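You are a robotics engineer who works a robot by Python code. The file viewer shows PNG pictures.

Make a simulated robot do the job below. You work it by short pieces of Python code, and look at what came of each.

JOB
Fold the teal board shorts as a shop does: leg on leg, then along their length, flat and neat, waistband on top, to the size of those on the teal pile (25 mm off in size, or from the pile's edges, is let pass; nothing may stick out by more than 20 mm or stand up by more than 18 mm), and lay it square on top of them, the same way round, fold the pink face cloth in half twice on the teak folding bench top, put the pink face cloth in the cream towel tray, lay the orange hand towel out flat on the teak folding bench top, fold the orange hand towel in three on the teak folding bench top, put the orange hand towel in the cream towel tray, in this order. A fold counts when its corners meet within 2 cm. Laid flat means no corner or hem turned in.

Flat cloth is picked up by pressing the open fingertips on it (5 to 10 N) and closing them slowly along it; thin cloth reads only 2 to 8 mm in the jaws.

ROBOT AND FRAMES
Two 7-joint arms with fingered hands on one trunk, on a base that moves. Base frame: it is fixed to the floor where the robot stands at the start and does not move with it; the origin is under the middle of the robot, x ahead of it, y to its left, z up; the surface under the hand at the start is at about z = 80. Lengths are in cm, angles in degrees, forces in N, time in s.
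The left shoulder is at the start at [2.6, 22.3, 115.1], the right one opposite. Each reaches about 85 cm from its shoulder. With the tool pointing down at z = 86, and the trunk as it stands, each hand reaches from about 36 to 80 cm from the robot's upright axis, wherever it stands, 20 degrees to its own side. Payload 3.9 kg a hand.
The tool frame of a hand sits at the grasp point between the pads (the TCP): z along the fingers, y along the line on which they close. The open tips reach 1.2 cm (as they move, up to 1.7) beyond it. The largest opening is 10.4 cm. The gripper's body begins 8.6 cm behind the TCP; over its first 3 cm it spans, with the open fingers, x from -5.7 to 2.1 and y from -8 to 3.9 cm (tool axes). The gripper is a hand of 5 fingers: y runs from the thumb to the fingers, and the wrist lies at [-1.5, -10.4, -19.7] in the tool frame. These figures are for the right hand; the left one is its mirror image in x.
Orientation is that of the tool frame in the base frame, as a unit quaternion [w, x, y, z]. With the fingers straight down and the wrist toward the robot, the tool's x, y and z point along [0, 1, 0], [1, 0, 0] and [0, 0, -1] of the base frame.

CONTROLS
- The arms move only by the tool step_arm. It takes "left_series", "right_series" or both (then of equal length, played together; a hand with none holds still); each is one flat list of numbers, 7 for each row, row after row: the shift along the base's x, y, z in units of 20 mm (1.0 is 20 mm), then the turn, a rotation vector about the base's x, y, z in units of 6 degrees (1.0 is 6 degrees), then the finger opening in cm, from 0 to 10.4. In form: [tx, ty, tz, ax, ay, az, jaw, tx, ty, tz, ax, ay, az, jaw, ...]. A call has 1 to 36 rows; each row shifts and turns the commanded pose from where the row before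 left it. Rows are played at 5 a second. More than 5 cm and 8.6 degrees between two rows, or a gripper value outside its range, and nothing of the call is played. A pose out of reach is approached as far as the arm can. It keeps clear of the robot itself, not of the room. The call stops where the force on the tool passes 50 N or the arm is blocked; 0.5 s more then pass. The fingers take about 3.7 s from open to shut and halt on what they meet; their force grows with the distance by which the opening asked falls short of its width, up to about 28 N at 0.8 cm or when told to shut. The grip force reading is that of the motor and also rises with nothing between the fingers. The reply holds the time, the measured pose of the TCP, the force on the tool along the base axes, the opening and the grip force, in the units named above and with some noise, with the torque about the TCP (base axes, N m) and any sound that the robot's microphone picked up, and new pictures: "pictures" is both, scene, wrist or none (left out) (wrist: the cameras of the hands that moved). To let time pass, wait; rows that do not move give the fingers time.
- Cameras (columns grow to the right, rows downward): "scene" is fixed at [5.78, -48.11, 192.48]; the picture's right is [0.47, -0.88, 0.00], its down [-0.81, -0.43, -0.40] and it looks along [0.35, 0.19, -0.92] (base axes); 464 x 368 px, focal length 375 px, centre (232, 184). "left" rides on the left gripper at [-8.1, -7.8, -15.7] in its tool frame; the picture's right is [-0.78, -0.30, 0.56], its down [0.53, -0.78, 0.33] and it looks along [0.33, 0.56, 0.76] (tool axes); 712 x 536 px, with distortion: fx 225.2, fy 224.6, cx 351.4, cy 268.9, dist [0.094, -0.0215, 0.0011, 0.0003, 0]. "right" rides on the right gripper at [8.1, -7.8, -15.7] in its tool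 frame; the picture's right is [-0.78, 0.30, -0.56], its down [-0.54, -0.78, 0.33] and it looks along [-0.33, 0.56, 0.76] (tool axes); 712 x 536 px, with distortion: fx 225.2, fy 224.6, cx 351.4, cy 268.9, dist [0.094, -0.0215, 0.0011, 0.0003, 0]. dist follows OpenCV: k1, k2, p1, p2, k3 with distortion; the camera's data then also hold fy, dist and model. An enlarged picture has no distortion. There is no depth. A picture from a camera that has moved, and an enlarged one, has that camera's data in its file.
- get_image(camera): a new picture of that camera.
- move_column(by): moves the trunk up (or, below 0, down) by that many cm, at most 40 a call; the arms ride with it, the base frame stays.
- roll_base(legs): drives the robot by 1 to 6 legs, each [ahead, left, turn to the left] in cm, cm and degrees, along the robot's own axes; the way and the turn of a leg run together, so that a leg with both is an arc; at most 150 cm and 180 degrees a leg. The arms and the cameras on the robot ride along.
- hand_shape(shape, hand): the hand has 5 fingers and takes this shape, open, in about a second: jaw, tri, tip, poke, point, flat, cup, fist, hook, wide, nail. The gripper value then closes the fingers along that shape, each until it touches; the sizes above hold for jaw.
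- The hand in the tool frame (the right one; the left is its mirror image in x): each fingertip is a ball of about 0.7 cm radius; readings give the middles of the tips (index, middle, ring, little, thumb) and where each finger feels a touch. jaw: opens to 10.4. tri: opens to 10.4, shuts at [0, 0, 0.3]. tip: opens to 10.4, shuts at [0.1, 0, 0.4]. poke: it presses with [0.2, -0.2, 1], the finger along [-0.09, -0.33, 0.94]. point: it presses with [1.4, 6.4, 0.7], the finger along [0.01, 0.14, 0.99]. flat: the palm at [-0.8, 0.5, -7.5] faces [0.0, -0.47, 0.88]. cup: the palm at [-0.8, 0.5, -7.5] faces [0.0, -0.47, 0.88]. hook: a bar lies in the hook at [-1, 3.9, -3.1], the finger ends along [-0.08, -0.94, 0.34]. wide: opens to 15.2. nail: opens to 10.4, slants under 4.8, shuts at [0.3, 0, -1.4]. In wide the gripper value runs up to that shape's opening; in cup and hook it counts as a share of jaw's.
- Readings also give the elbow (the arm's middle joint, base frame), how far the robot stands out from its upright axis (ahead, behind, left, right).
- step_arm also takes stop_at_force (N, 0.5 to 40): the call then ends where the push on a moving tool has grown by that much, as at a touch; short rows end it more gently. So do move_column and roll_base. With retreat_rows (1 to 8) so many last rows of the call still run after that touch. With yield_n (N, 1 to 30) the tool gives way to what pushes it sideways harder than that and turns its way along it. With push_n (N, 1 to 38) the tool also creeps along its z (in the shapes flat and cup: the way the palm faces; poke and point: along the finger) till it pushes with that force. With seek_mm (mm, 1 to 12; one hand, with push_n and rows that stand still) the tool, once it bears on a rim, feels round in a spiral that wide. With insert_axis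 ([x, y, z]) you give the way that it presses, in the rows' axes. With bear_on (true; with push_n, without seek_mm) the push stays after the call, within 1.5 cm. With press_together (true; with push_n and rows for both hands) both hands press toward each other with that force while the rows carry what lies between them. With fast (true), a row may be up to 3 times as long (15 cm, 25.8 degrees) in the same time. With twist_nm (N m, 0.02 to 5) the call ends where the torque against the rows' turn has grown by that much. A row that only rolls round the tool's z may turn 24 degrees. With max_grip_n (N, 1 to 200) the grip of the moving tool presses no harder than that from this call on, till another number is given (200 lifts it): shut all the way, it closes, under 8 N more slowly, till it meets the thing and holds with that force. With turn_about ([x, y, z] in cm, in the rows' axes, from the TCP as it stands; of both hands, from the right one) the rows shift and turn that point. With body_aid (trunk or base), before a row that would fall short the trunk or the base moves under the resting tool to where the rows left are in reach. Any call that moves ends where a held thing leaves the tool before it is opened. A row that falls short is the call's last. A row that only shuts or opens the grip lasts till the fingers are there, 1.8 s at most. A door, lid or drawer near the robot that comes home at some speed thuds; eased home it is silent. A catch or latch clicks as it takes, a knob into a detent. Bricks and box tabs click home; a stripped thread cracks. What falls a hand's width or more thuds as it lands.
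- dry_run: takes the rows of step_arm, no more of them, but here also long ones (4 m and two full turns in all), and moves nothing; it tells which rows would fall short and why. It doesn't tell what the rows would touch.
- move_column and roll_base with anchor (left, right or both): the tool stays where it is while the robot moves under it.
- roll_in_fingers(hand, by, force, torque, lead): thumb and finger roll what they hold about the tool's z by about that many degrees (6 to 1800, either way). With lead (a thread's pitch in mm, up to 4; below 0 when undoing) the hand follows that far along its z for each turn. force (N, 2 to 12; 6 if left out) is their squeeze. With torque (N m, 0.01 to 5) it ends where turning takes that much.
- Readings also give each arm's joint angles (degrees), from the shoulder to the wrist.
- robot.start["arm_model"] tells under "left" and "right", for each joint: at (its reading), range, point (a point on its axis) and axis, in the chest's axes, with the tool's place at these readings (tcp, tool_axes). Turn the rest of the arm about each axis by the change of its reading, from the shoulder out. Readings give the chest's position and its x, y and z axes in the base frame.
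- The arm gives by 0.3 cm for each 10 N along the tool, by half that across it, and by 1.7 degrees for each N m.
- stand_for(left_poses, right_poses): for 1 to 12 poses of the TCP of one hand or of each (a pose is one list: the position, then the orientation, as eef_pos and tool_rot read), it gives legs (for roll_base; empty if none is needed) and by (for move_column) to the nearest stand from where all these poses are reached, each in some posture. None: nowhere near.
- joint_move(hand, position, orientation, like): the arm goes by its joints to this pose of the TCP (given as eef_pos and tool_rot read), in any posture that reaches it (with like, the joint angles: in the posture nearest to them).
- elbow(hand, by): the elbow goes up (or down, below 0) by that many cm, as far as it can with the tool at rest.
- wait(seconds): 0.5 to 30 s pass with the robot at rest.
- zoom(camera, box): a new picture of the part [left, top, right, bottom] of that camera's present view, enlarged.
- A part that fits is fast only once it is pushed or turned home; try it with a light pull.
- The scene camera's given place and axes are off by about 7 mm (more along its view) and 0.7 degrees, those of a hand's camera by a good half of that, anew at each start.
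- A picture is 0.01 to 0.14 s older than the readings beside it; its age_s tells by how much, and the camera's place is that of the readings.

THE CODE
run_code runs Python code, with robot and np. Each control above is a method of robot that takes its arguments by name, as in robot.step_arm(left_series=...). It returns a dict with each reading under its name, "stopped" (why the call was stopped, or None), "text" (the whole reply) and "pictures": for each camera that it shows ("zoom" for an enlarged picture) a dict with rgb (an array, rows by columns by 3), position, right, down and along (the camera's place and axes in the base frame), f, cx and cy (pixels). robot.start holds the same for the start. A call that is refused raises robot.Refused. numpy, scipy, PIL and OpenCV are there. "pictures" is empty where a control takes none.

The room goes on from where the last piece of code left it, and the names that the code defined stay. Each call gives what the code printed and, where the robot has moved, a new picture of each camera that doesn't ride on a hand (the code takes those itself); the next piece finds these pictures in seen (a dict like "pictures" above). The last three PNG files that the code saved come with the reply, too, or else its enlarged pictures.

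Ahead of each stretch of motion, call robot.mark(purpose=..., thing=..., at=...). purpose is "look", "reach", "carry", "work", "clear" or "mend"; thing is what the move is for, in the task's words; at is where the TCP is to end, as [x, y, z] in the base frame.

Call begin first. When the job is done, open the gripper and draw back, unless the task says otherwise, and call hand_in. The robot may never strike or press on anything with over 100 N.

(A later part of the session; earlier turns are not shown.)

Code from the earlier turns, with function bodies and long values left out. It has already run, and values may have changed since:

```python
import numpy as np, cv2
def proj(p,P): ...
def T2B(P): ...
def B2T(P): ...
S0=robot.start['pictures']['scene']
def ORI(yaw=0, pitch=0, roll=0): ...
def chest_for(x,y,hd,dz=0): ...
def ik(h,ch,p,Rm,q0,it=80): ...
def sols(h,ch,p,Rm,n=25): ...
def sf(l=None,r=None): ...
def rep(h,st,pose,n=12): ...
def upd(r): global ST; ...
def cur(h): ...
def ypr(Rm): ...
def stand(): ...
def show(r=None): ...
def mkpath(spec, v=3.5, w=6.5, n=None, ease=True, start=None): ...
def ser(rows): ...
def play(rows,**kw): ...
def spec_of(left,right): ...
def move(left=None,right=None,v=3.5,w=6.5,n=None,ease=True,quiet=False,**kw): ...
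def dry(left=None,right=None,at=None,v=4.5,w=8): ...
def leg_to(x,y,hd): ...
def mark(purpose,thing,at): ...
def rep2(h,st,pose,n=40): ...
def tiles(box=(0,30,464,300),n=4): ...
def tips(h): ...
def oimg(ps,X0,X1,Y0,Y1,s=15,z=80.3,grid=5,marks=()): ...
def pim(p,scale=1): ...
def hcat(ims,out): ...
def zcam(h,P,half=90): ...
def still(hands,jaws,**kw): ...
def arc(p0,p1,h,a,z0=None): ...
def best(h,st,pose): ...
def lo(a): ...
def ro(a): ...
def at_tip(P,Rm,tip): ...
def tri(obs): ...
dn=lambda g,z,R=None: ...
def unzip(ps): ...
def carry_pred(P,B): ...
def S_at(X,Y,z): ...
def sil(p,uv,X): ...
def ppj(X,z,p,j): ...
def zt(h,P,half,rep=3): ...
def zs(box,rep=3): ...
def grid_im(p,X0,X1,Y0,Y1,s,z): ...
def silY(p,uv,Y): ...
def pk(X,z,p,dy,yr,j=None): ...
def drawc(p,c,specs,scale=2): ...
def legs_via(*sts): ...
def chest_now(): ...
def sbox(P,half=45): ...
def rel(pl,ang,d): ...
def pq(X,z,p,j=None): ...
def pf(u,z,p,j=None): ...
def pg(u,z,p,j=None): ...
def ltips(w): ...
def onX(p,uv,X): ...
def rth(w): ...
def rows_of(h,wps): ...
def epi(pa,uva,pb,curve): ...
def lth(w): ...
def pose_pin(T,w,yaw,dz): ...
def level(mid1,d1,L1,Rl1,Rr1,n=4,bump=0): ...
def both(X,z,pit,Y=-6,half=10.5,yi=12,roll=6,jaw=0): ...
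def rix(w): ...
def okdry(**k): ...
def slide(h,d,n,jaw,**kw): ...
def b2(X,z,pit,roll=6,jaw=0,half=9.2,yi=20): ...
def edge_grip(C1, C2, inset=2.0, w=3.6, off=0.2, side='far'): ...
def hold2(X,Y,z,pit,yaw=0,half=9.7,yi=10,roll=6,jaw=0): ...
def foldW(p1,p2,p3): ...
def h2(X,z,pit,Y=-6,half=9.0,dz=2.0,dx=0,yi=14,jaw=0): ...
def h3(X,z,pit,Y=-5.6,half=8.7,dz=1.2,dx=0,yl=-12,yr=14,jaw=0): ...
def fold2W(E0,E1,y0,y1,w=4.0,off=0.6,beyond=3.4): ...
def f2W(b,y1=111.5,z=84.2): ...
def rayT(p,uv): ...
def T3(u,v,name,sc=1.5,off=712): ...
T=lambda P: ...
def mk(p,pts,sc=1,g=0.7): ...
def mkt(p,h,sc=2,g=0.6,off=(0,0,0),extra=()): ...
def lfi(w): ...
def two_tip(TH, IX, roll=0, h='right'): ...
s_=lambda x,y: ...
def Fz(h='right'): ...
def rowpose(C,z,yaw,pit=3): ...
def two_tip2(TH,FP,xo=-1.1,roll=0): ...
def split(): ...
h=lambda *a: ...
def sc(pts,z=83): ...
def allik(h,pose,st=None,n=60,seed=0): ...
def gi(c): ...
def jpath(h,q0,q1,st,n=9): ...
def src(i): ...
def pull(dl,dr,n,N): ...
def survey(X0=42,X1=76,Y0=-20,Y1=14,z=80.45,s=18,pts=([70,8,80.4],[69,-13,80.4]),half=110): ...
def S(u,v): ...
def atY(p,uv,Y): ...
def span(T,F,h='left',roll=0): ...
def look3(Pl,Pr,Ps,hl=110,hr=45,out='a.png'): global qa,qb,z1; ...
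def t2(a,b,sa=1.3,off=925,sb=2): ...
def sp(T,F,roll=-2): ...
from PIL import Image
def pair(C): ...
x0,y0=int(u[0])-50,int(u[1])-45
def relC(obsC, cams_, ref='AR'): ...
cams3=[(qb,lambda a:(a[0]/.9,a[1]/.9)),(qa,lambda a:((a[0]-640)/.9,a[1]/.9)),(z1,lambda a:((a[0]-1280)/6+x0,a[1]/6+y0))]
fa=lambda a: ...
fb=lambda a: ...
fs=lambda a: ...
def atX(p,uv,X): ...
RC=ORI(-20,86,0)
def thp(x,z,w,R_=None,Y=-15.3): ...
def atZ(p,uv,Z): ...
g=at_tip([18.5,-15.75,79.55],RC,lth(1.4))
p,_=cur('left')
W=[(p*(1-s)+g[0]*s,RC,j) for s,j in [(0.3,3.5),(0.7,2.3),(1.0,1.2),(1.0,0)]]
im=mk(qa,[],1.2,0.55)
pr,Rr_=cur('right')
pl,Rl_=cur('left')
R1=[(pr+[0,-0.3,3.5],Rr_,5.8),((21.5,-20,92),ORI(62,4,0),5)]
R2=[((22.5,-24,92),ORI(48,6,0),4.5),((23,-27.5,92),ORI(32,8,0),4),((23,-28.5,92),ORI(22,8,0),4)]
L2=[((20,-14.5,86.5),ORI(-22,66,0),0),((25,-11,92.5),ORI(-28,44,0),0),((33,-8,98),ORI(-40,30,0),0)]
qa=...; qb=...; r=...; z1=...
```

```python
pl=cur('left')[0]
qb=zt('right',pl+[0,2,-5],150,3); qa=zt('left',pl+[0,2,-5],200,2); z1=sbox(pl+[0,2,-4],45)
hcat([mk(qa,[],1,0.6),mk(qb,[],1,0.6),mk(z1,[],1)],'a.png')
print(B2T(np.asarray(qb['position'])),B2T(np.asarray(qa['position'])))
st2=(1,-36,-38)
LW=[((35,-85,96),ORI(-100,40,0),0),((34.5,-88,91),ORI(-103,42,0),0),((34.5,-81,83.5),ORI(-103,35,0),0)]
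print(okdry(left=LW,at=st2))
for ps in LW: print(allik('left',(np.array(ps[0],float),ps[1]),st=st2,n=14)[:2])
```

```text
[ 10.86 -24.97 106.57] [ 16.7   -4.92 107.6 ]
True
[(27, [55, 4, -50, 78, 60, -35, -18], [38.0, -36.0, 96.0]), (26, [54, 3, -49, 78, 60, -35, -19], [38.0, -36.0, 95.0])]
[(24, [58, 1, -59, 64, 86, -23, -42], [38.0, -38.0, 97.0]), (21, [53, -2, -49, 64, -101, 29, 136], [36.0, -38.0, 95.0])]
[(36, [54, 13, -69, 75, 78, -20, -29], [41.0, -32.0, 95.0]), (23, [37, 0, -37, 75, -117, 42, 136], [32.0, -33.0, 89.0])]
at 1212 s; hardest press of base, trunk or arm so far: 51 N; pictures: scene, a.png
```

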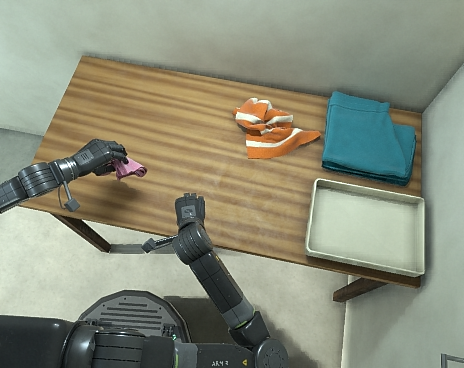

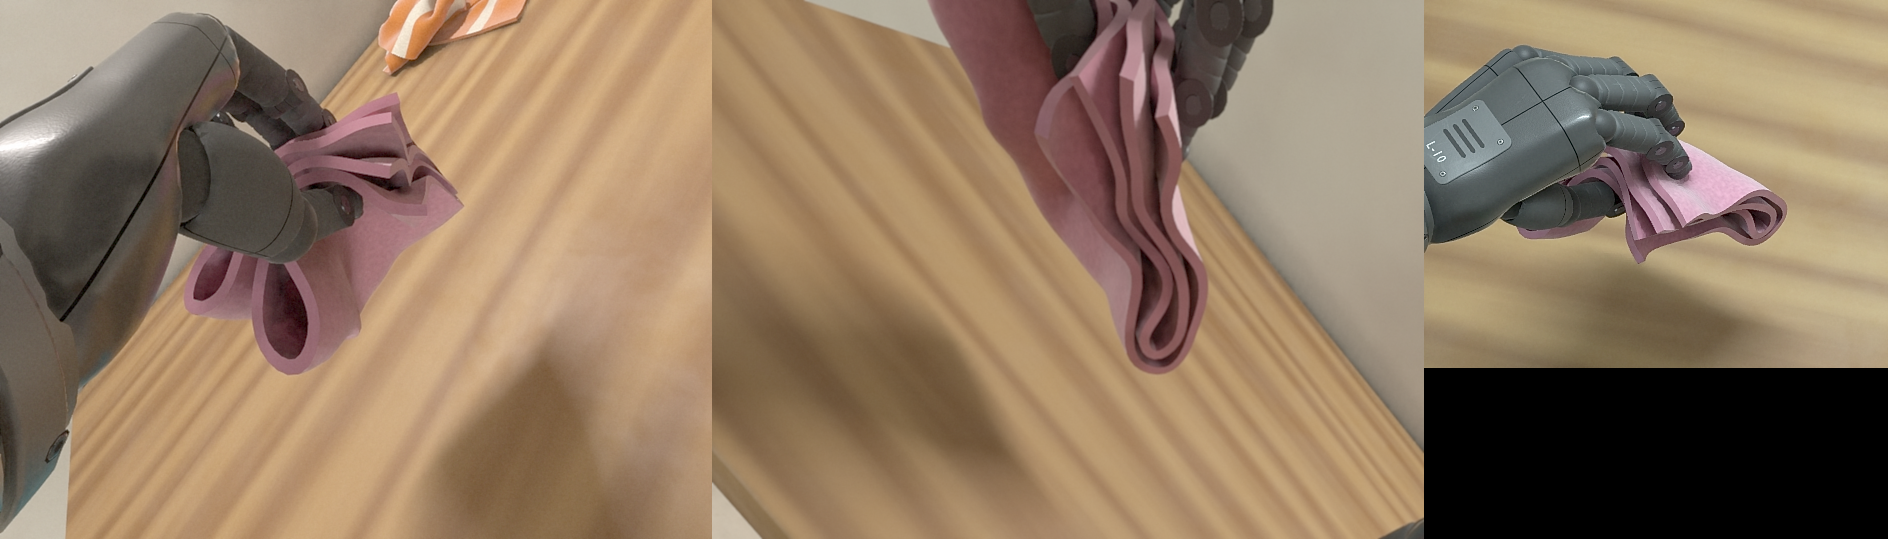

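```python
fa=lambda a:a; fb=lambda a:(a[0]-712,a[1]); fs=lambda a:(a[0]-1424,a[1])
print('spineR',tri([(qb,fb((1160,370))),(z1,fs((1772,228))),(qa,(461,200))]))
print('MB',tri([(qa,(283,373)),(z1,fs((1519,231)))]))
print('BR',tri([(qa,(428,213)),(z1,fs((1640,262))),(qb,fb((1040,135)))]))
print('AR',tri([(qa,(398,94)),(z1,fs((1680,224)))]))
for uv in [(357,335),(200,315)]:
    print([atZ(qa,uv,z_).tolist() for z_ in (98,96,94,92,90,88)])
print(tips('left').round(1))
```

```text
spineR (array([ 34.25, -12.97,  90.02]), [6.7, 3.7, 9.5])
MB (array([28.45, -2.04, 97.61]), [3.6, 2.1])
BR (array([28.11, -8.85, 96.86]), [4.0, 2.8, 3.1])
AR (array([ 29.46, -11.62, 100.07]), [4.8, 3.4])
[[26.42, -4.3, 98.0], [28.44, -4.17, 96.0], [30.47, -4.04, 94.0], [32.49, -3.92, 92.0], [34.51, -3.79, 90.0], [36.54, -3.66, 88.0]]
[[34.48, -0.54, 98.0], [38.18, 0.37, 96.0], [41.88, 1.28, 94.0], [45.58, 2.19, 92.0], [49.28, 3.1, 90.0], [52.98, 4.01, 88.0]]
[[33.4 -9.  97.9]
 [34.6 -7.8 98. ]
 [35.3 -6.2 98.2]
 [35.6 -4.6 99.2]
 [32.2 -7.5 97. ]]
at 1212 s; hardest press of base, trunk or arm so far: 51 N; pictures: none, as the robot has not moved
```

```python
mark('carry','pink face cloth to the cream towel tray',(34.5,-81,83.5))
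r=upd(robot.roll_base(legs=[leg_to(*st2)])); show(r)
pl=cur('left')[0]
qb=zt('right',pl+[0,-2,-6],200,2); qa=zt('left',pl+[0,-2,-7],260,2); z1=sbox(pl+[0,-4,-8],55)
hcat([mk(qa,[],1,0.6),mk(qb,[],1,0.6),mk(z1,[],1)],'a.png')
```

```text
stopped: None
t 1214.6 stand [  0.66 -35.45 -38.2 ] chest z 117.75
left [ 35.31 -74.21  97.87] ypr [-85.7  30.   -0.1] w 0.58 gf 8.8 F [-0.2 -0.5 -0.3] elb [ 43. -28. 100.] q [ 55  20 -60 105  32 -49  28]
right [ 13.57 -81.17  92.11] ypr [-24.2   8.    0.2] w 4.06 gf 0.0 F [ 1.6 -0.5 -0.1] elb [-27. -76.  99.] q [ -1  56   2 137  45 -72  26]
at 1215 s; hardest press of base, trunk or arm so far: 51 N; pictures: scene, a.png
```

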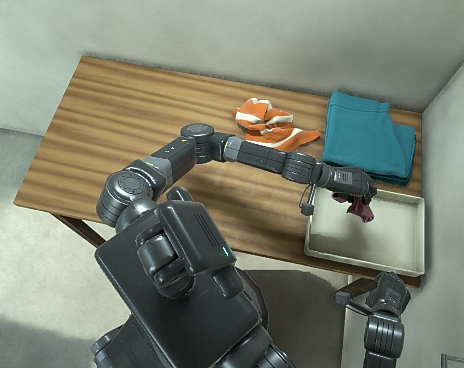

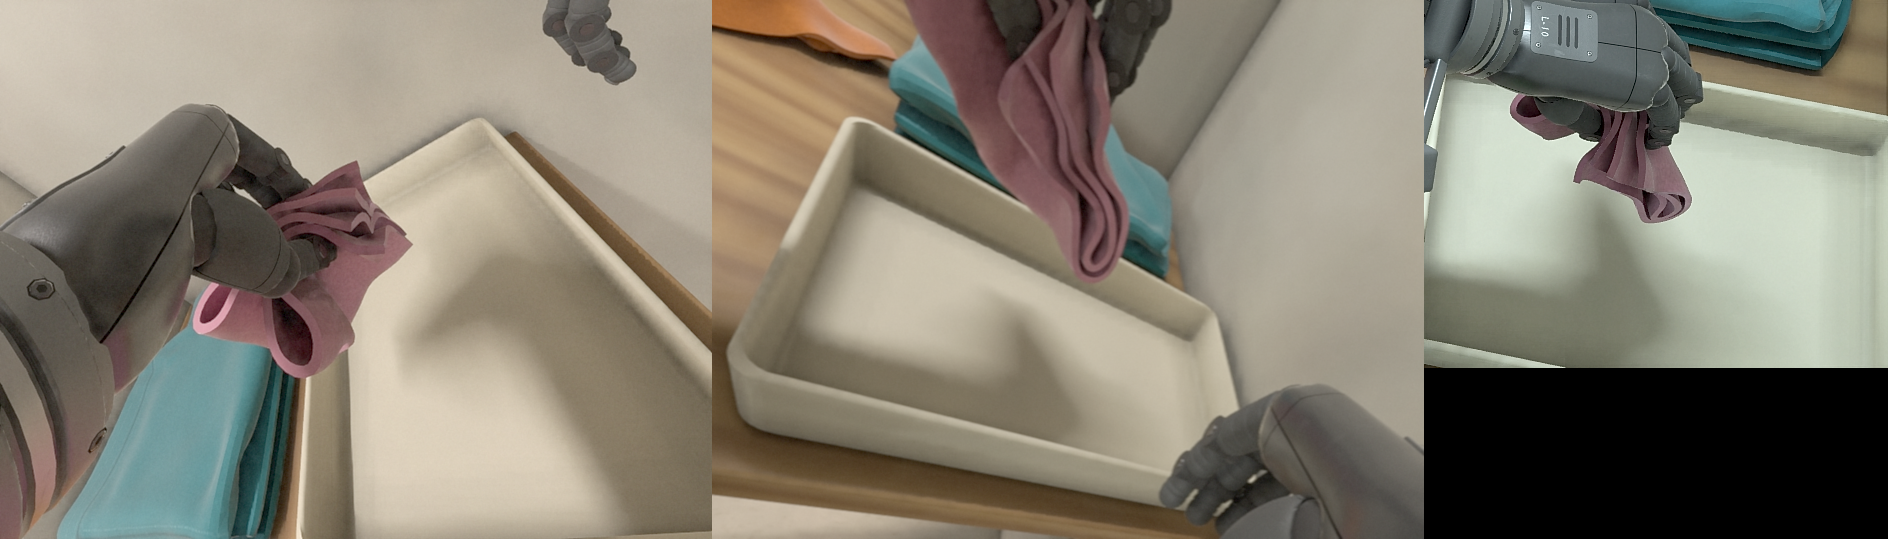

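```python
LW=[((34.8,-83,94),ORI(-96,40,0),0),((34.3,-87,89.3),ORI(-104,46,0),0),((33.6,-86,87.0),ORI(-105,45,0),0),((32.2,-83.8,85.2),ORI(-105,41,0),0)]
if okdry(left=LW):
    r=move(left=LW,v=1.5,w=5,max_grip_n=4.5)
    pl=cur('left')[0]
    qb=zt('right',pl+[2,-2,-2],100,3); qa=zt('left',pl+[2,-1,-2],170,2); z1=sbox(pl+[2,-2,-2],39)
    hcat([mk(qa,[],1,0.6),mk(qb,[],1,0.6),mk(z1,[],1)],'a.png')
```

```text
stopped: None
t 1218.6 stand [  0.67 -35.46 -38.2 ] chest z 117.75
left [ 32.16 -84.01  85.12] ypr [-105.3   40.9    0. ] w 0.35 gf 4.6 F [-0.3 -0.8 -0.5] elb [ 42. -38. 108.] q [  76    6 -112   63   66   17   17]
right [ 13.59 -81.41  91.99] ypr [-24.2   7.9   0.3] w 4.06 gf 0.0 F [ 1.2 -0.1 -0.1] elb [-27. -76.  99.] q [ -1  56   2 137  45 -72  25]
at 1219 s; hardest press of base, trunk or arm so far: 51 N; pictures: scene, a.png
```

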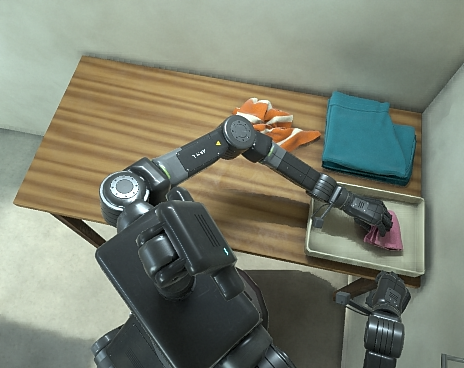

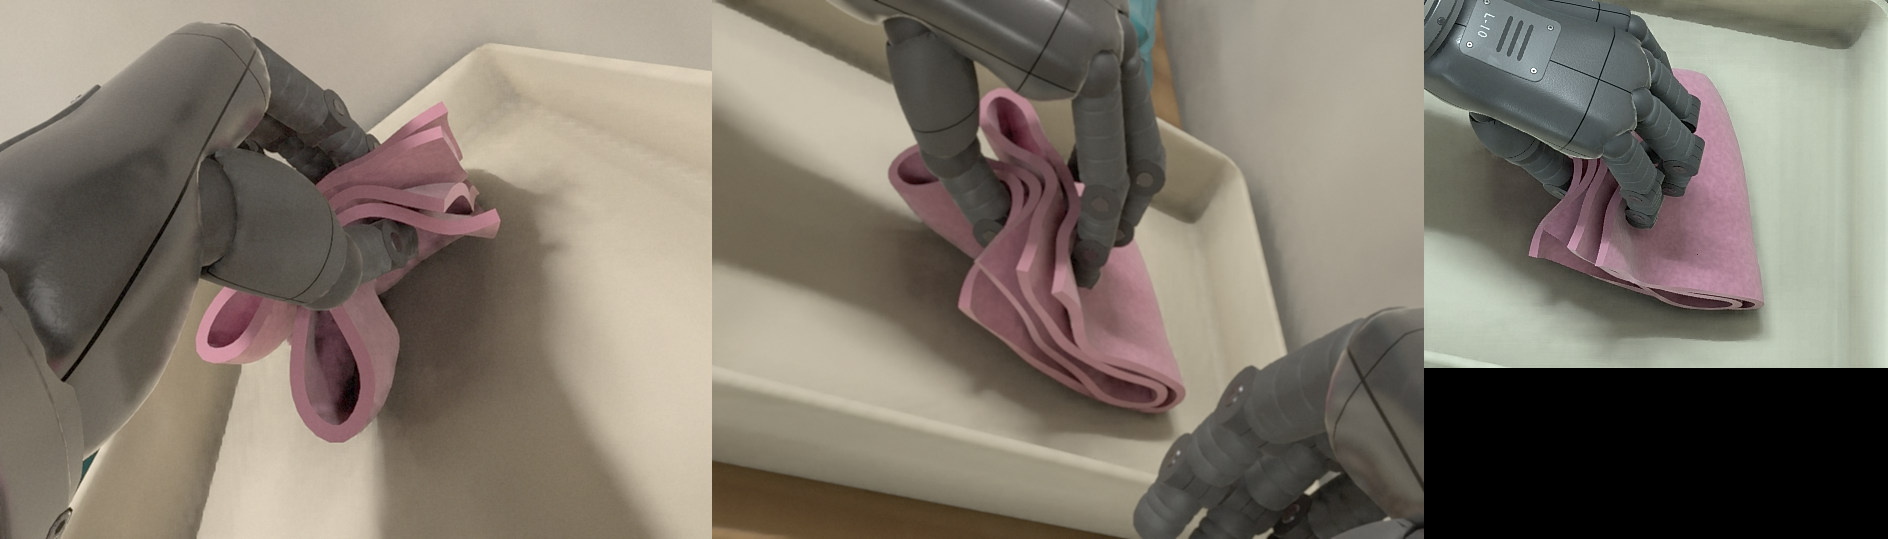

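```python
print('MB',tri([(qa,(338,441)),(qb,fb((890,175)))]))
print('MA',tri([(qa,(200,352)),(qb,fb((1003,89)))]))
print('spineR',tri([(qb,fb((1180,398))),(z1,fs((1761,303)))]))
print('BR',tri([(qa,(495,237)),(qb,fb((962,308)))]))
print(tips('left').round(1)); print(atZ(z1,fs((1705,75)),82))
```

```text
MB (array([ 35.57, -77.92,  82.95]), [0.5, 0.4])
MA (array([ 38.95, -81.29,  86.39]), [6.4, 5.3])
spineR (array([ 29.62, -92.7 ,  81.99]), [0.0, 0.1])
BR (array([ 28.77, -80.45,  83.82]), [6.4, 5.0])
[[ 31.3 -84.9  85.4]
 [ 32.9 -85.3  85.6]
 [ 34.7 -85.2  85.6]
 [ 36.4 -84.6  86.3]
 [ 32.1 -83.2  84. ]]
[ 41.3  -89.52  82.  ]
at 1219 s; hardest press of base, trunk or arm so far: 51 N; pictures: none, as the robot has not moved
```

```python
LW=[((31.4,-83.1,83.9),ORI(-105,38,-2),0),((30.4,-82.6,83.0),ORI(-105,36,-4),0)]
r=move(left=LW,v=0.8,w=4,quiet=True)
th=tips('left')[4]; print(th)
mark('clear','pink face cloth',(30,-72,95))
W=[(*at_tip(th+[0,0,dz],ORI(-105,p_,-4),lth(w_)),w_) for p_,w_,dz in [(36,1.6,0),(36,3.0,-0.2),(35,4.5,-0.4)]]
r=move(left=W,n=9,ease=False,quiet=True); r=still(['left'],[4.5]); show(r)
pl=cur('left')[0]
qb=zt('right',np.array([33,-85,82]),90,3); qa=zt('left',np.array([33,-84,82]),170,2); z1=sbox(np.array([33,-85,82]),39)
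hcat([mk(qa,[],1,0.6),mk(qb,[],1,0.6),mk(z1,[],1)],'a.png'); print(tips('left').round(1))
```

```text
[ 30.51 -81.72  82.05]
stopped: None
t 1222.6 stand [  0.67 -35.46 -38.2 ] chest z 117.75
left [ 29.81 -83.91  83.57] ypr [-104.6   35.3   -4.4] w 4.26 gf 0.0 F [-0.4 -0.4 -0.4] elb [ 41. -40. 109.] q [  79    2 -119   62   65   16   27]
right [ 13.59 -81.4   92.  ] ypr [-24.2   7.9   0.3] w 4.06 gf 0.1 F [ 1.2 -0.3  0. ] elb [-27. -76.  99.] q [ -1  56   2 137  45 -72  25]
[[ 28.5 -86.3  84.9]
 [ 30.1 -86.7  84.9]
 [ 31.8 -87.1  85.1]
 [ 33.5 -87.   86.2]
 [ 30.3 -81.7  81.6]]
at 1223 s; hardest press of base, trunk or arm so far: 51 N; pictures: scene, a.png
```

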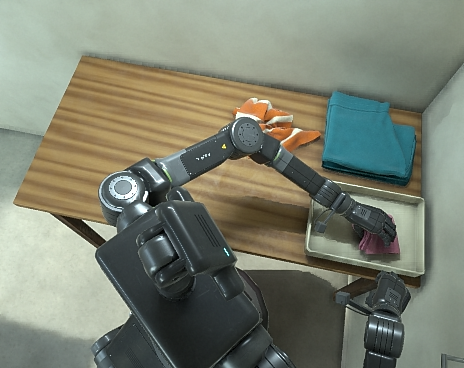

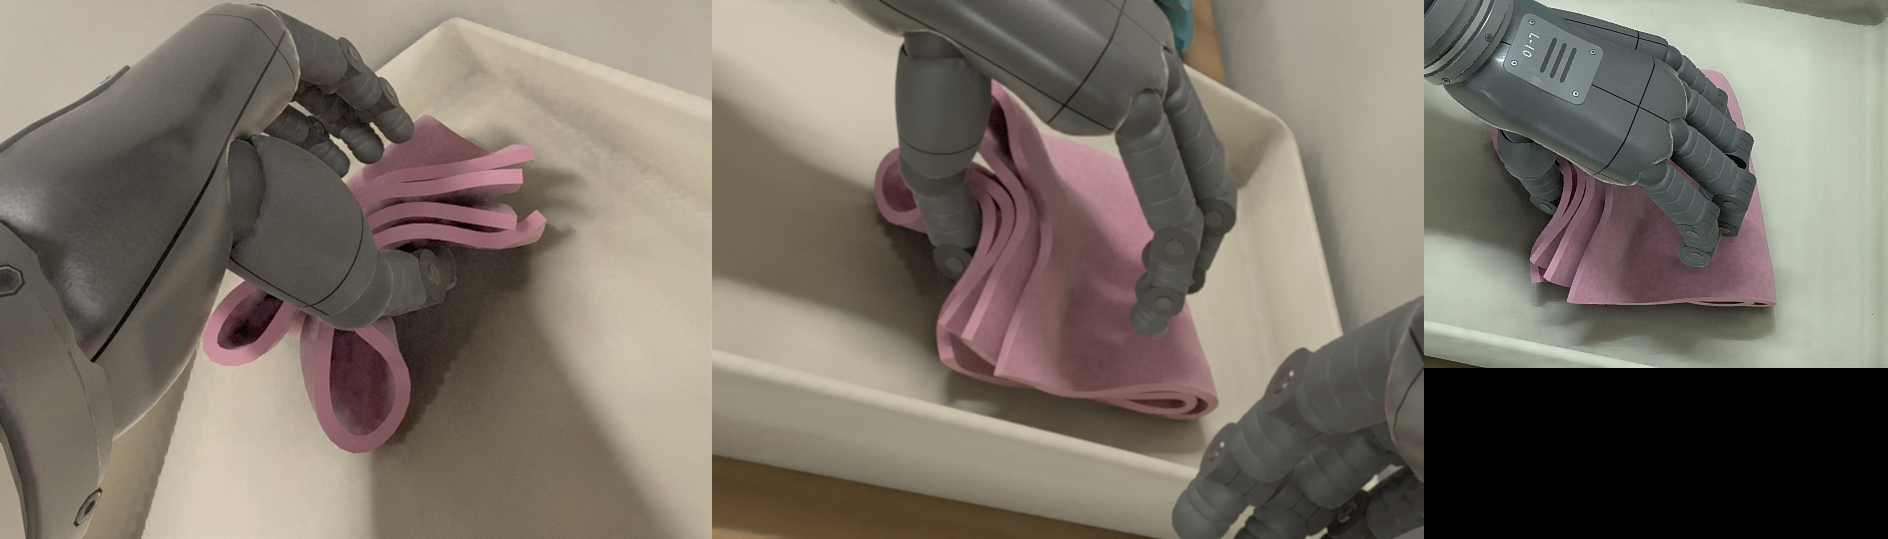

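```python
th=tips('left')[4]
W=[(*at_tip(th+[0.1,1.8,0.1],ORI(-104,31,-3),lth(5.6)),5.6),(*at_tip(th+[0.0,3.8,0.4],ORI(-102,26,-2),lth(6.5)),6.5)]
if okdry(left=W):
    r=move(left=W,v=0.7,w=4,max_grip_n=1)
    qb=zt('right',np.array([33,-84,82]),90,3); qa=zt('left',np.array([33,-84,82]),150,2); z1=sbox(np.array([33,-85,82]),39)
    hcat([mk(qa,[],1,0.6),mk(qb,[],1,0.6),mk(z1,[],1)],'a.png'); print(tips('left').round(1))
```

```text
stopped: None
t 1224.5 stand [  0.67 -35.46 -38.2 ] chest z 117.7
left [ 29.67 -81.4   84.01] ypr [-102.2   26.1   -2.1] w 6.46 gf 0.0 F [-0.6 -0.4 -0.4] elb [ 42. -36. 106.] q [ 71   9 -97  74  61 -12  14]
right [ 13.58 -81.4   92.01] ypr [-24.2   7.9   0.3] w 4.06 gf 0.1 F [ 1.3 -0.3  0. ] elb [-27. -77.  99.] q [ -1  56   2 137  45 -72  25]
[[ 28.2 -85.   85.4]
 [ 30.  -85.2  85.3]
 [ 31.6 -85.6  85.6]
 [ 33.1 -85.5  86.9]
 [ 30.3 -78.   82.1]]
at 1224 s; hardest press of base, trunk or arm so far: 51 N; pictures: scene, a.png
```

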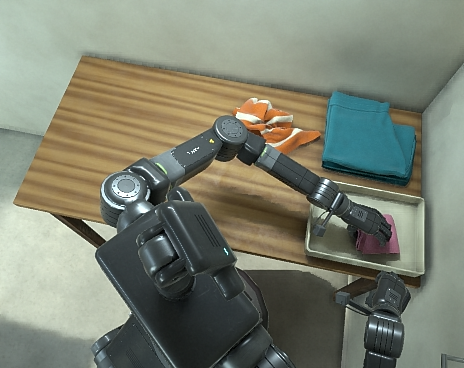

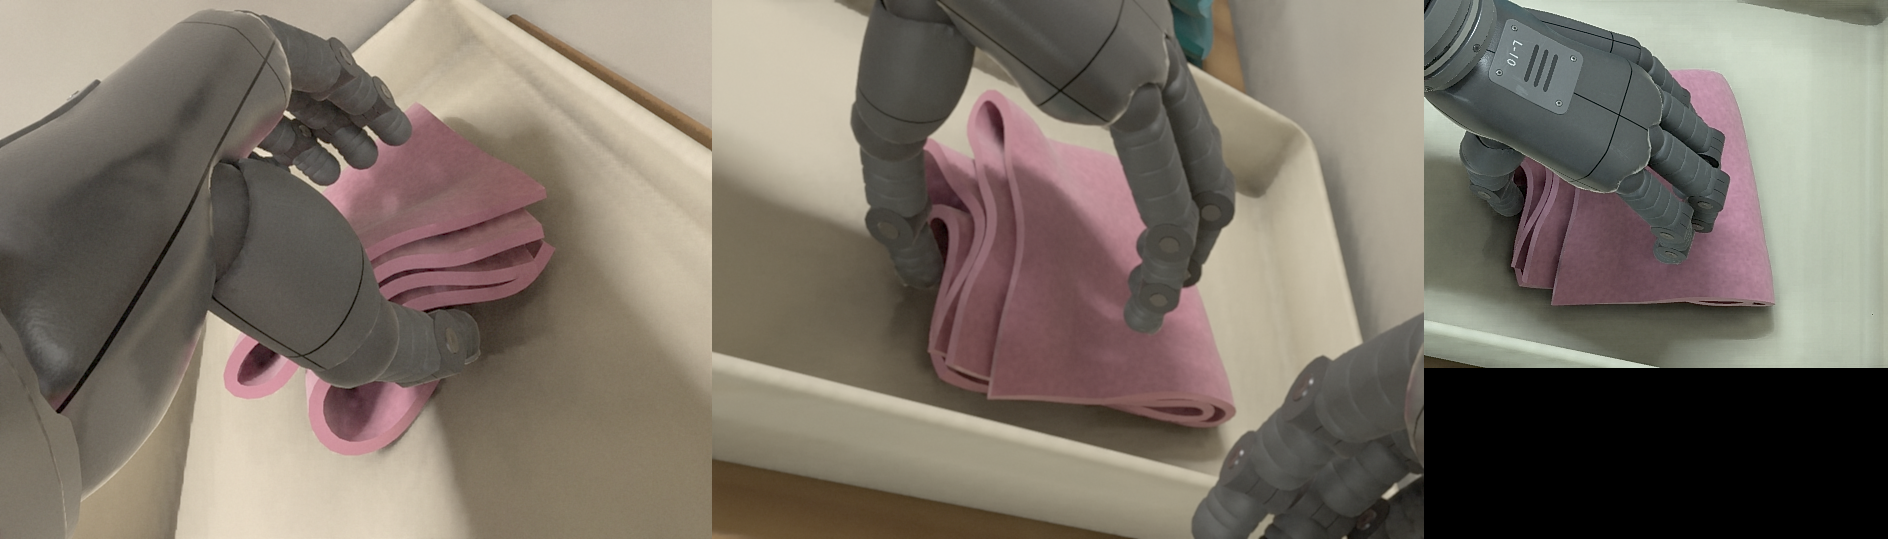

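```python
def corners3(P,ha=60,hb=32):
    global qa,qb,z1,x0,y0,cams3
    P=np.array(P,float)
    qb=zt('right',P,hb,4); qa=zt('left',P,ha,4)
    u=proj(S0,T2B(P)); z1=zs([int(u[0]-49),int(u[1]-39),int(u[0]+49),int(u[1]+39)],5)
    u=proj(z1,T2B(P)); x0,y0=int(u[0])-60,int(u[1])-54
    im=Image.fromarray(np.clip(z1['rgb'],0,255).astype(np.uint8)[y0:y0+108,x0:x0+120]).resize((600,540),Image.BICUBIC)
    hcat([mk(qb,[],0.9,0.6),mk(qa,[],0.9,0.6),im],'a.png')
    cams3=[(qb,lambda a:(a[0]/.9,a[1]/.9)),(qa,lambda a:((a[0]-640)/.9,a[1]/.9)),(z1,lambda a:((a[0]-1280)/5+x0,a[1]/5+y0))]
corners3((27.5,-80,82))
```

```text
at 1224 s; hardest press of base, trunk or arm so far: 51 N; pictures: a.png
```

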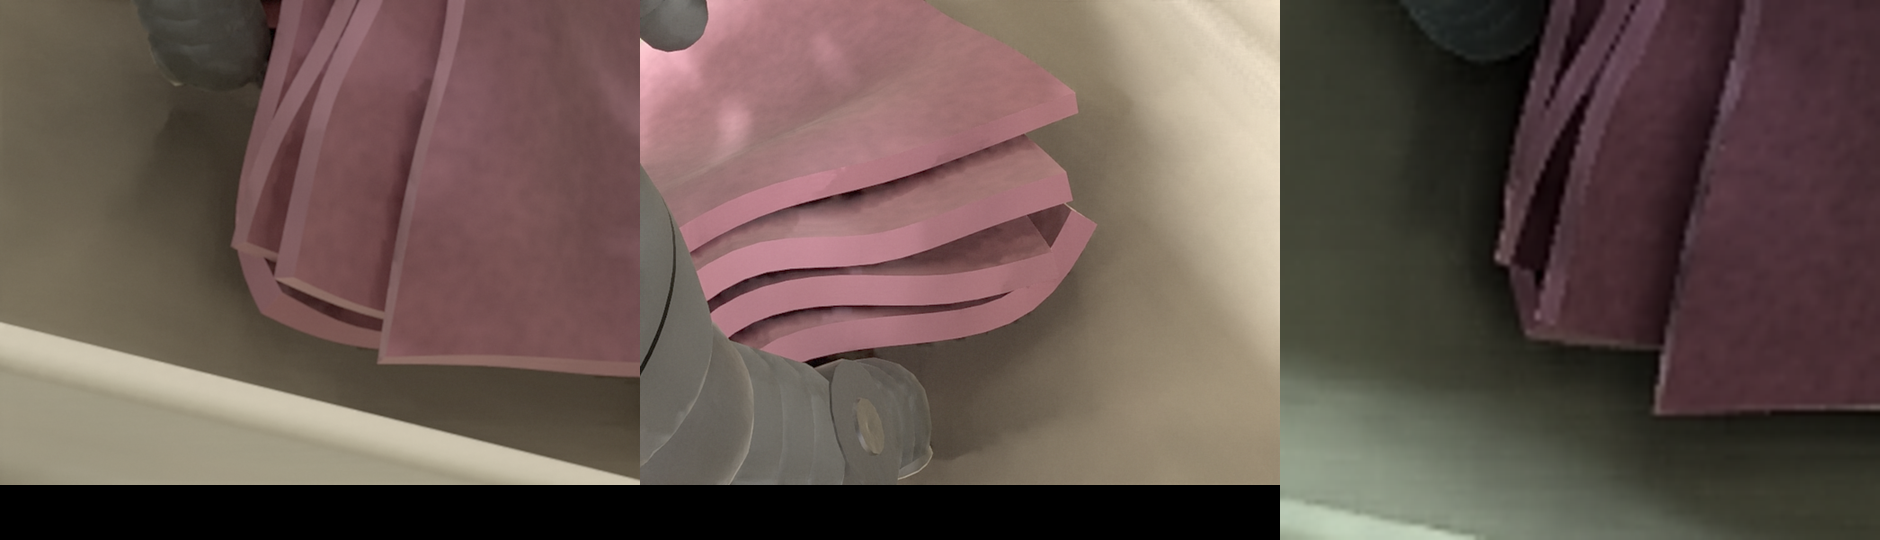

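```python
obsC={'AR':((391,355),(1074,93),(1664,409)),'AL':((292,277),(1065,171),(1552,322)),'BL':((246,243),(1050,250),(1508,258)),'BR':((277,288),(1071,204),None)}
C=relC(obsC,cams3)
```

```text
AR [ 25.28 -80.67  82.86] [0.2, 0.1, 0.0]
AL [ 26.04 -79.21  83.03] [3.6, 4.0, 0.6]
BL [ 26.91 -78.8   82.4 ] [5.5, 4.7, 1.1]
BR [ 26.28 -79.29  82.39] [4.3, 4.3]
AR AL 1.66 1.65
AR BL 2.52 2.48
AR BR 1.77 1.7
AL BL 1.14 0.96
AL BR 0.69 0.25
BL BR 0.79 0.79
at 1224 s; hardest press of base, trunk or arm so far: 51 N; pictures: none, as the robot has not moved
```

```python
mark('work','pink face cloth: pat the open edge flat',(29.5,-82,83))
p,Rm=cur('left')
RP=ORI(-96,8,-2)
W=[(p+[0,0.4,3.6],ORI(-100,18,-2),5.6),((29.6,-82.2,88.2),RP,1.0),((29.6,-82.9,86.3),RP,0.3)]
W2=[((29.7,-82.4,83.4),RP,0.3)]
if okdry(left=W+W2):
    r=move(left=W,v=1.0,w=4,quiet=True); print(tips('left').round(1))
    r=move(left=W2,n=6,quiet=True)
    r=still(['left'],[0.3]*5,push_n=5); show(r); print(tips('left').round(1))
    corners3((26.5,-79.7,81.8))
```

```text
[[ 28.9 -83.7  86.1]
 [ 30.6 -83.8  86.1]
 [ 32.3 -84.1  86.2]
 [ 33.7 -84.2  87.6]
 [ 29.8 -81.8  85.9]]
stopped: None
t 1230.2 stand [  0.67 -35.46 -38.2 ] chest z 117.7
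left [ 29.67 -82.46  83.2 ] ypr [-96.1   7.9  -1.8] w 0.54 gf 0.4 F [-0.5 -0.6  3.7] elb [ 39. -41. 108.] q [ 76  -1 -96  64  68 -34  16]
right [ 13.56 -81.38  92.01] ypr [-24.2   7.9   0.3] w 4.06 gf 0.0 F [ 1.3 -0.5 -0.2] elb [-27. -77.  99.] q [ -1  56   2 137  45 -72  26]
[[ 29.  -83.3  83. ]
 [ 30.7 -83.4  82.9]
 [ 32.5 -83.1  83.1]
 [ 33.9 -83.3  84.3]
 [ 29.9 -81.6  82.8]]
at 1230 s; hardest press of base, trunk or arm so far: 51 N; pictures: scene, a.png
```

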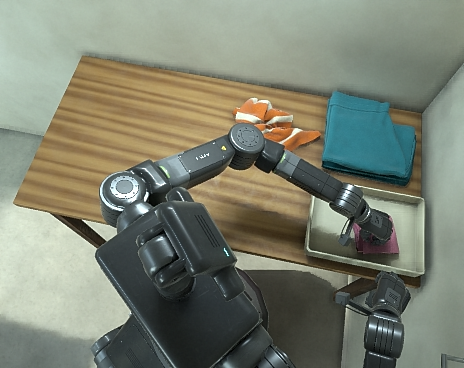

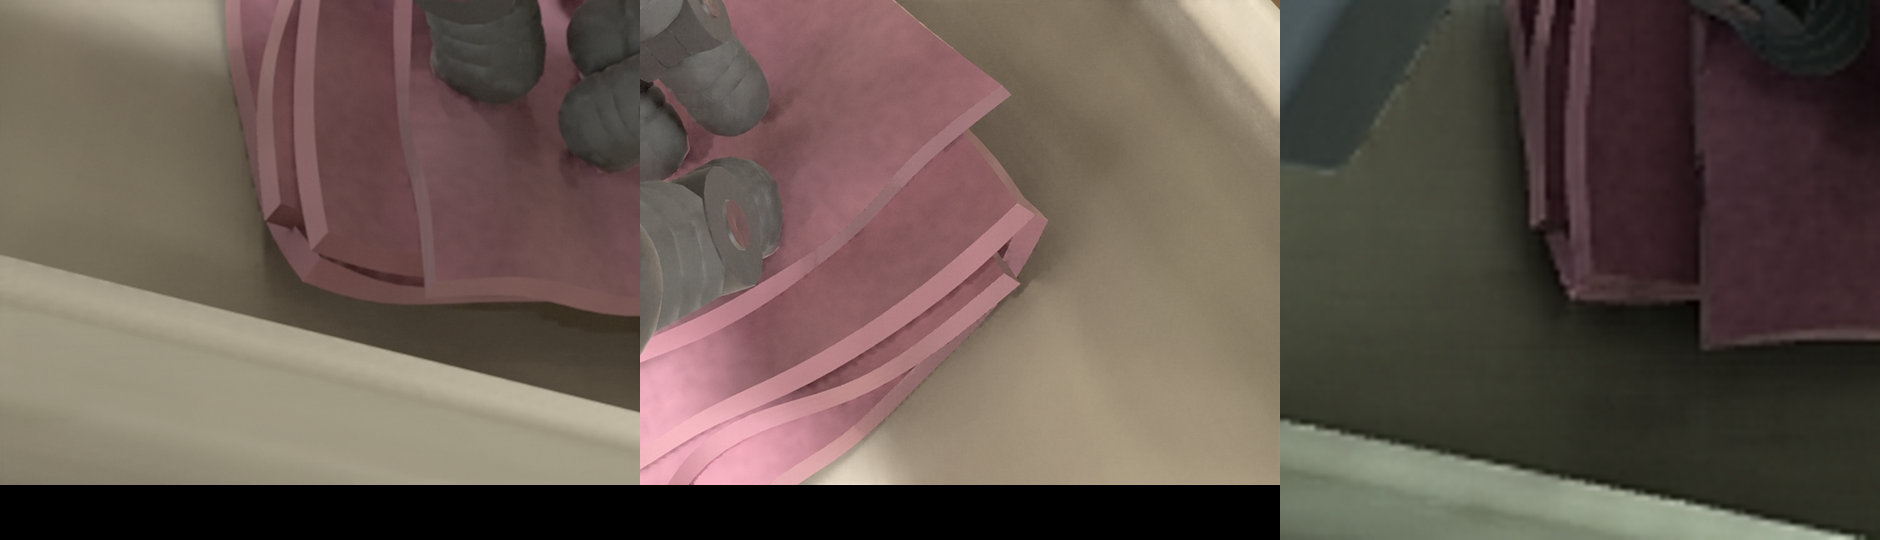

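```python
obsC={'AR':((436,288),(1000,84),(1708,342)),'AL':((327,232),(1018,204),(1590,274)),'BL':((281,204),(1004,275),(1546,218)),'BR':((322,256),(1030,213),None)}
C=relC(obsC,cams3)
qb=zt('right',np.array([31,-85,82]),75,4); qa=zt('left',np.array([33,-83,82]),170,3); z1=sbox(np.array([32,-85,82]),39)
hcat([mk(qa,[],1,0.6),mk(qb,[],1,0.6),mk(z1,[],1)],'a.png')
```

```text
AR [ 25.07 -80.64  83.58] [0.3, 0.1, 0.1]
AL [ 25.75 -79.25  83.22] [1.8, 1.3, 0.3]
BL [ 26.53 -78.87  82.54] [2.8, 1.1, 0.3]
BR [ 25.8 -79.4  82.6] [4.2, 4.3]
AR AL 1.58 1.54
AR BL 2.52 2.3
AR BR 1.74 1.44
AL BL 1.11 0.88
AL BR 0.64 0.16
BL BR 0.91 0.91
at 1230 s; hardest press of base, trunk or arm so far: 51 N; pictures: a.png
```

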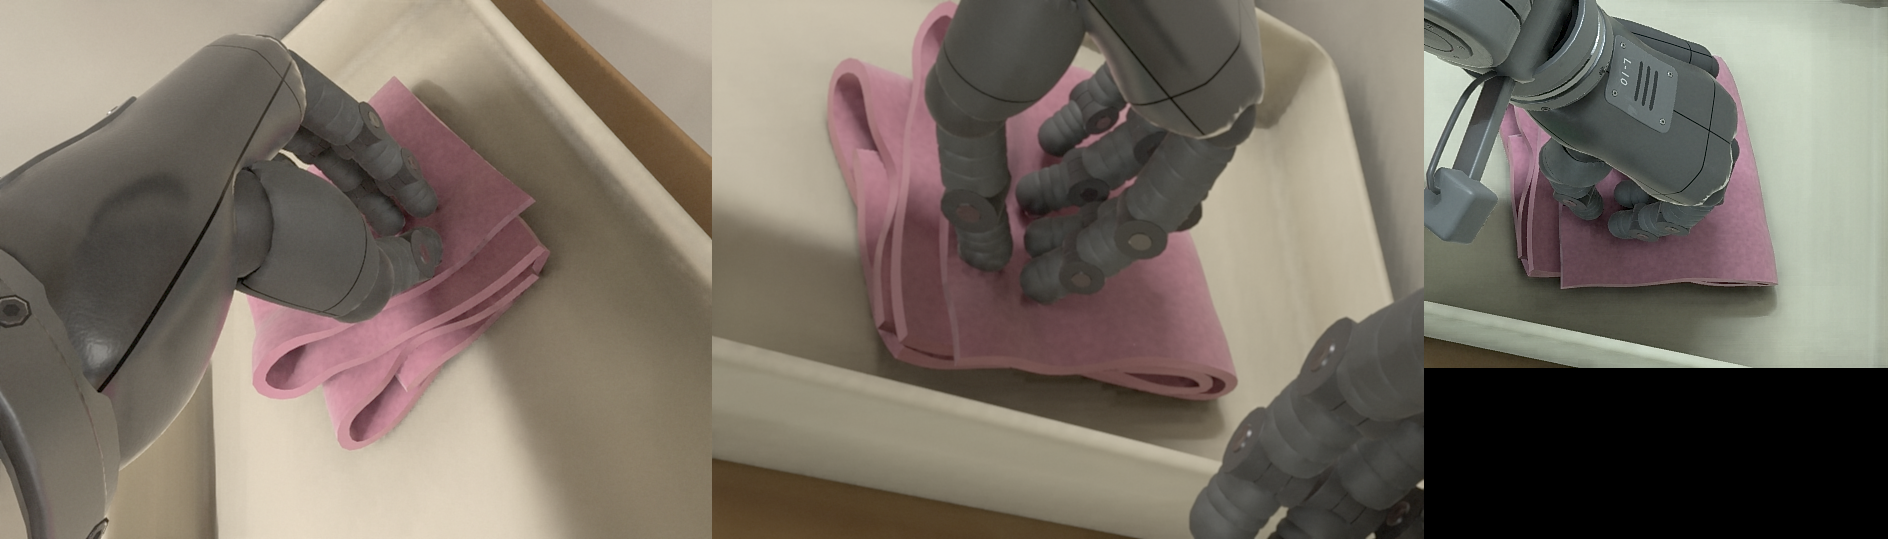

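```python
mark('mend','pink face cloth: draw the top layer up to the other corners',(29,-80,83.5))
r=slide('left',(3.6,0.2,0),5,0.3,push_n=5); p,Rm=cur('left'); print(p)
RQ=ORI(-96,33,0)
W=[(p+[0,0.2,3.6],Rm,0.9),(*at_tip([29.5,-78.0,85.6],ORI(-96,24,0),lth(3.2)),3.2),(*at_tip([28.0,-77.2,83.4],RQ,lth(3.6)),3.6)]
if okdry(left=W):
    r=move(left=W,v=1.1,w=5); print(tips('left').round(2))
    corners3((30,-79.7,81.8),ha=70,hb=30)
```

```text
[ 32.98 -82.28  83.03]
stopped: None
t 1234.5 stand [  0.67 -35.46 -38.2 ] chest z 117.69
left [ 27.97 -79.13  84.79] ypr [-96.3  33.1   0.4] w 3.58 gf 0.0 F [-0.2 -0.4  0. ] elb [ 40. -31.  98.] q [ 54  13 -80  87  18 -22  37]
right [ 13.56 -81.35  92.02] ypr [-24.2   7.9   0.3] w 4.06 gf 0.1 F [ 1.3 -0.9 -0.2] elb [-27. -77.  99.] q [ -1  56   2 137  45 -72  26]
[[ 27.12 -81.38  85.84]
 [ 28.81 -81.53  85.82]
 [ 30.51 -81.46  86.2 ]
 [ 32.12 -81.22  87.33]
 [ 28.12 -77.19  83.07]]
at 1234 s; hardest press of base, trunk or arm so far: 51 N; pictures: scene, a.png
```

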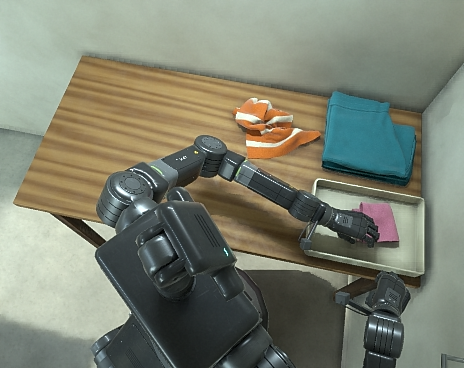

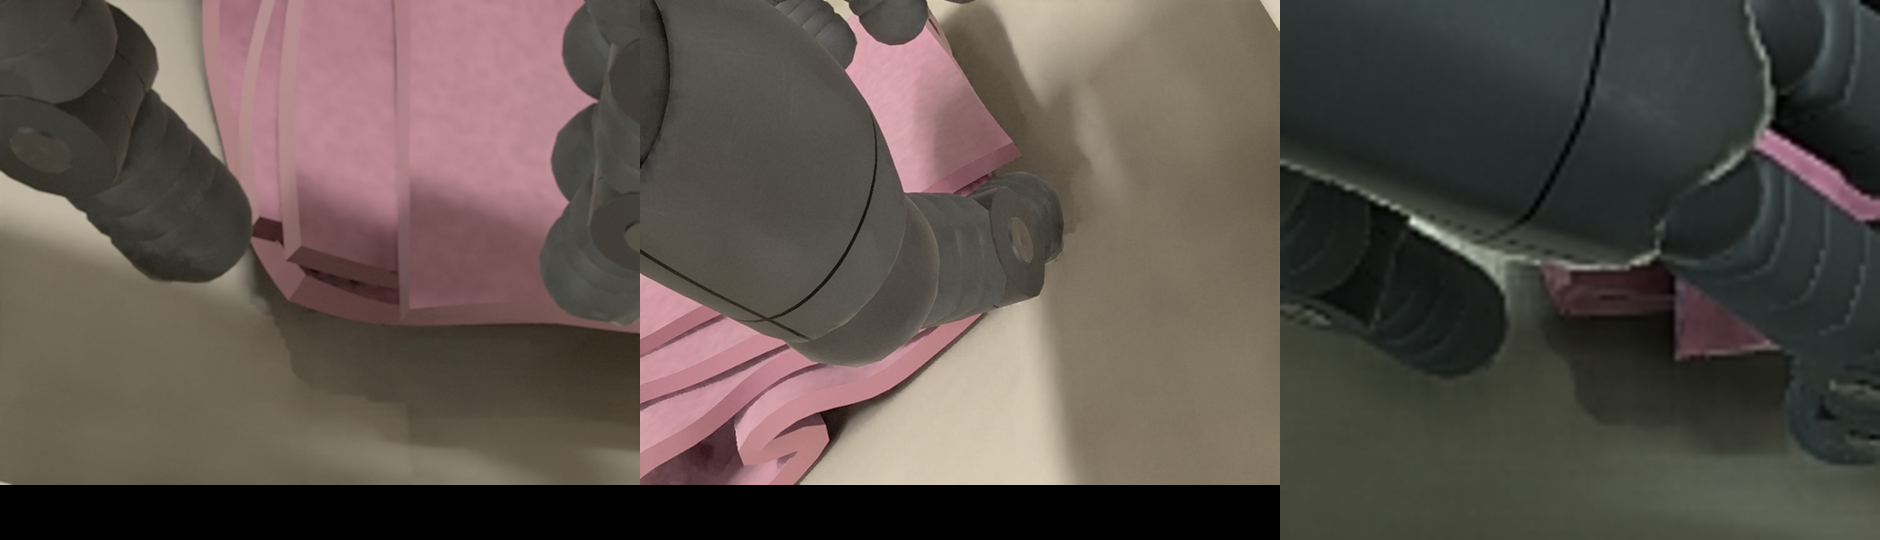

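```python
obsC={'AR':((411,308),(1015,143),(1679,353)),'AL':((300,247),None,(1573,287)),'BR':((305,276),None,(1572,300))}
C=relC(obsC,cams3)
print('thumb seen',tri([(qb,(192/.9,222/.9)),(qa,((1022-640)/.9,212/.9)),(z1,((1450-1280)/5+x0,318/5+y0))]),tips('left')[4])
print(atZ(qb,(258/.9,218/.9),82.0),atZ(qb,(258/.9,218/.9),82.4))
```

```text
AR [ 28.54 -80.67  82.69] [0.3, 0.0, 0.1]
AL [ 29.23 -79.33  82.41] [4.3, 0.9]
BR [ 29.22 -79.54  81.91] [1.1, 0.1]
AR AL 1.53 1.51
AR BR 1.54 1.32
AL BR 0.54 0.21
thumb seen (array([ 28.16, -77.58,  83.45]), [13.1, 30.1, 5.9]) [ 28.12 -77.19  83.07]
[ 29.99 -78.82  82.  ] [ 29.62 -78.67  82.4 ]
at 1234 s; hardest press of base, trunk or arm so far: 51 N; pictures: none, as the robot has not moved
```

```python
RQ=ORI(-85,32,0)
def tq(x,y,z,w=3.6,R_=None):
    R_=RQ if R_ is None else R_
    return (*at_tip([x,y,z],R_,lth(w)+[0,0,0.1]),w)
W=[tq(27.7,-78.4,81.6,R_=ORI(-90,32,0)),tq(27.9,-80.0,81.3),tq(28.35,-81.0,81.3)]
if okdry(left=W):
    r=move(left=W,v=0.7,w=3); print(tips('left').round(2))
    corners3((29,-80.3,82),ha=60,hb=30)
```

```text
stopped: None
t 1236.9 stand [  0.67 -35.46 -38.2 ] chest z 117.69
left [ 28.53 -83.07  83.02] ypr [-84.9  31.7  -0.3] w 3.58 gf 0.0 F [-0.3 -0.  -0.1] elb [ 35. -34.  95.] q [ 46   3 -71  78   5 -30  41]
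right [ 13.56 -81.35  92.02] ypr [-24.2   7.9   0.3] w 4.06 gf 0.1 F [ 1.3 -0.5 -0.1] elb [-27. -77.  99.] q [ -1  56   2 137  45 -72  26]
[[ 28.14 -85.46  84.01]
 [ 29.82 -85.28  83.98]
 [ 31.48 -84.9   84.35]
 [ 33.03 -84.39  85.47]
 [ 28.28 -81.09  81.36]]
at 1237 s; hardest press of base, trunk or arm so far: 51 N; pictures: scene, a.png
```

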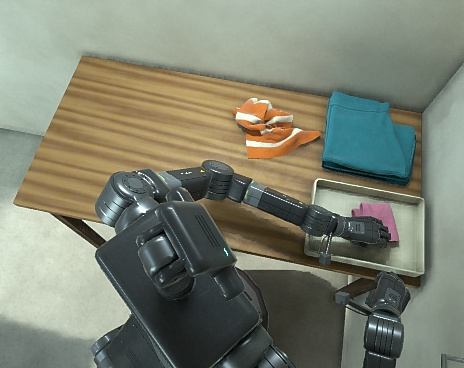

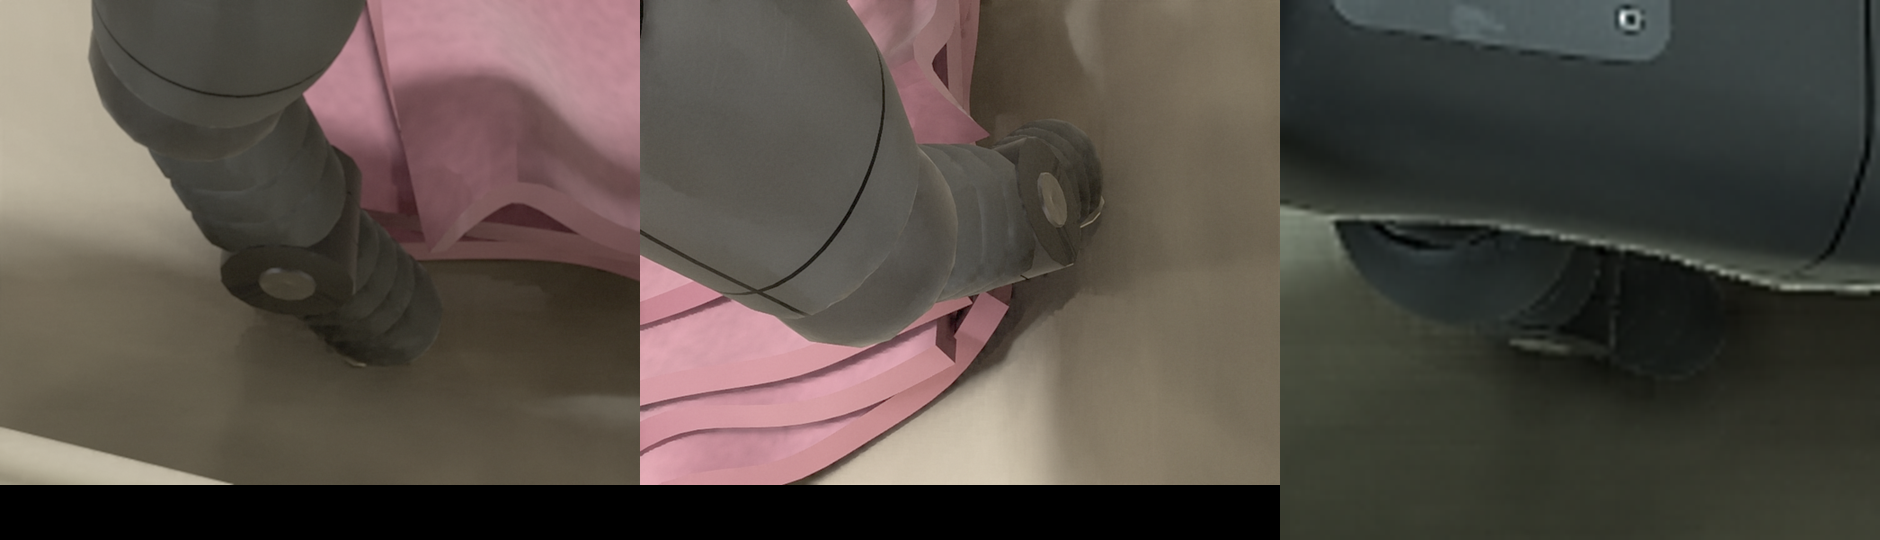

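```python
print('corner',tri([(qb,(430/.9,250/.9)),(qa,((990-640)/.9,138/.9))]))
print('apex',tri([(qb,(518/.9,184/.9)),(qa,((916-640)/.9,62/.9))]))
print('thumb',tri([(qb,(382/.9,308/.9)),(qa,((1058-640)/.9,163/.9))]),tips('left')[4])
qb=zt('right',np.array([30,-82.5,82.5]),45,4); qa=zt('left',np.array([29,-83,82.5]),90,4)
hcat([mk(qb,[],1.3,0.55),mk(qa,[],1.3,0.55)],'a.png')
```

```text
corner (array([ 28.4 , -81.33,  82.9 ]), [20.3, 18.6])
apex (array([ 28.83, -82.  ,  84.18]), [19.7, 17.4])
thumb (array([ 27.55, -80.83,  82.43]), [23.8, 22.5]) [ 28.28 -81.09  81.36]
at 1237 s; hardest press of base, trunk or arm so far: 51 N; pictures: a.png
```

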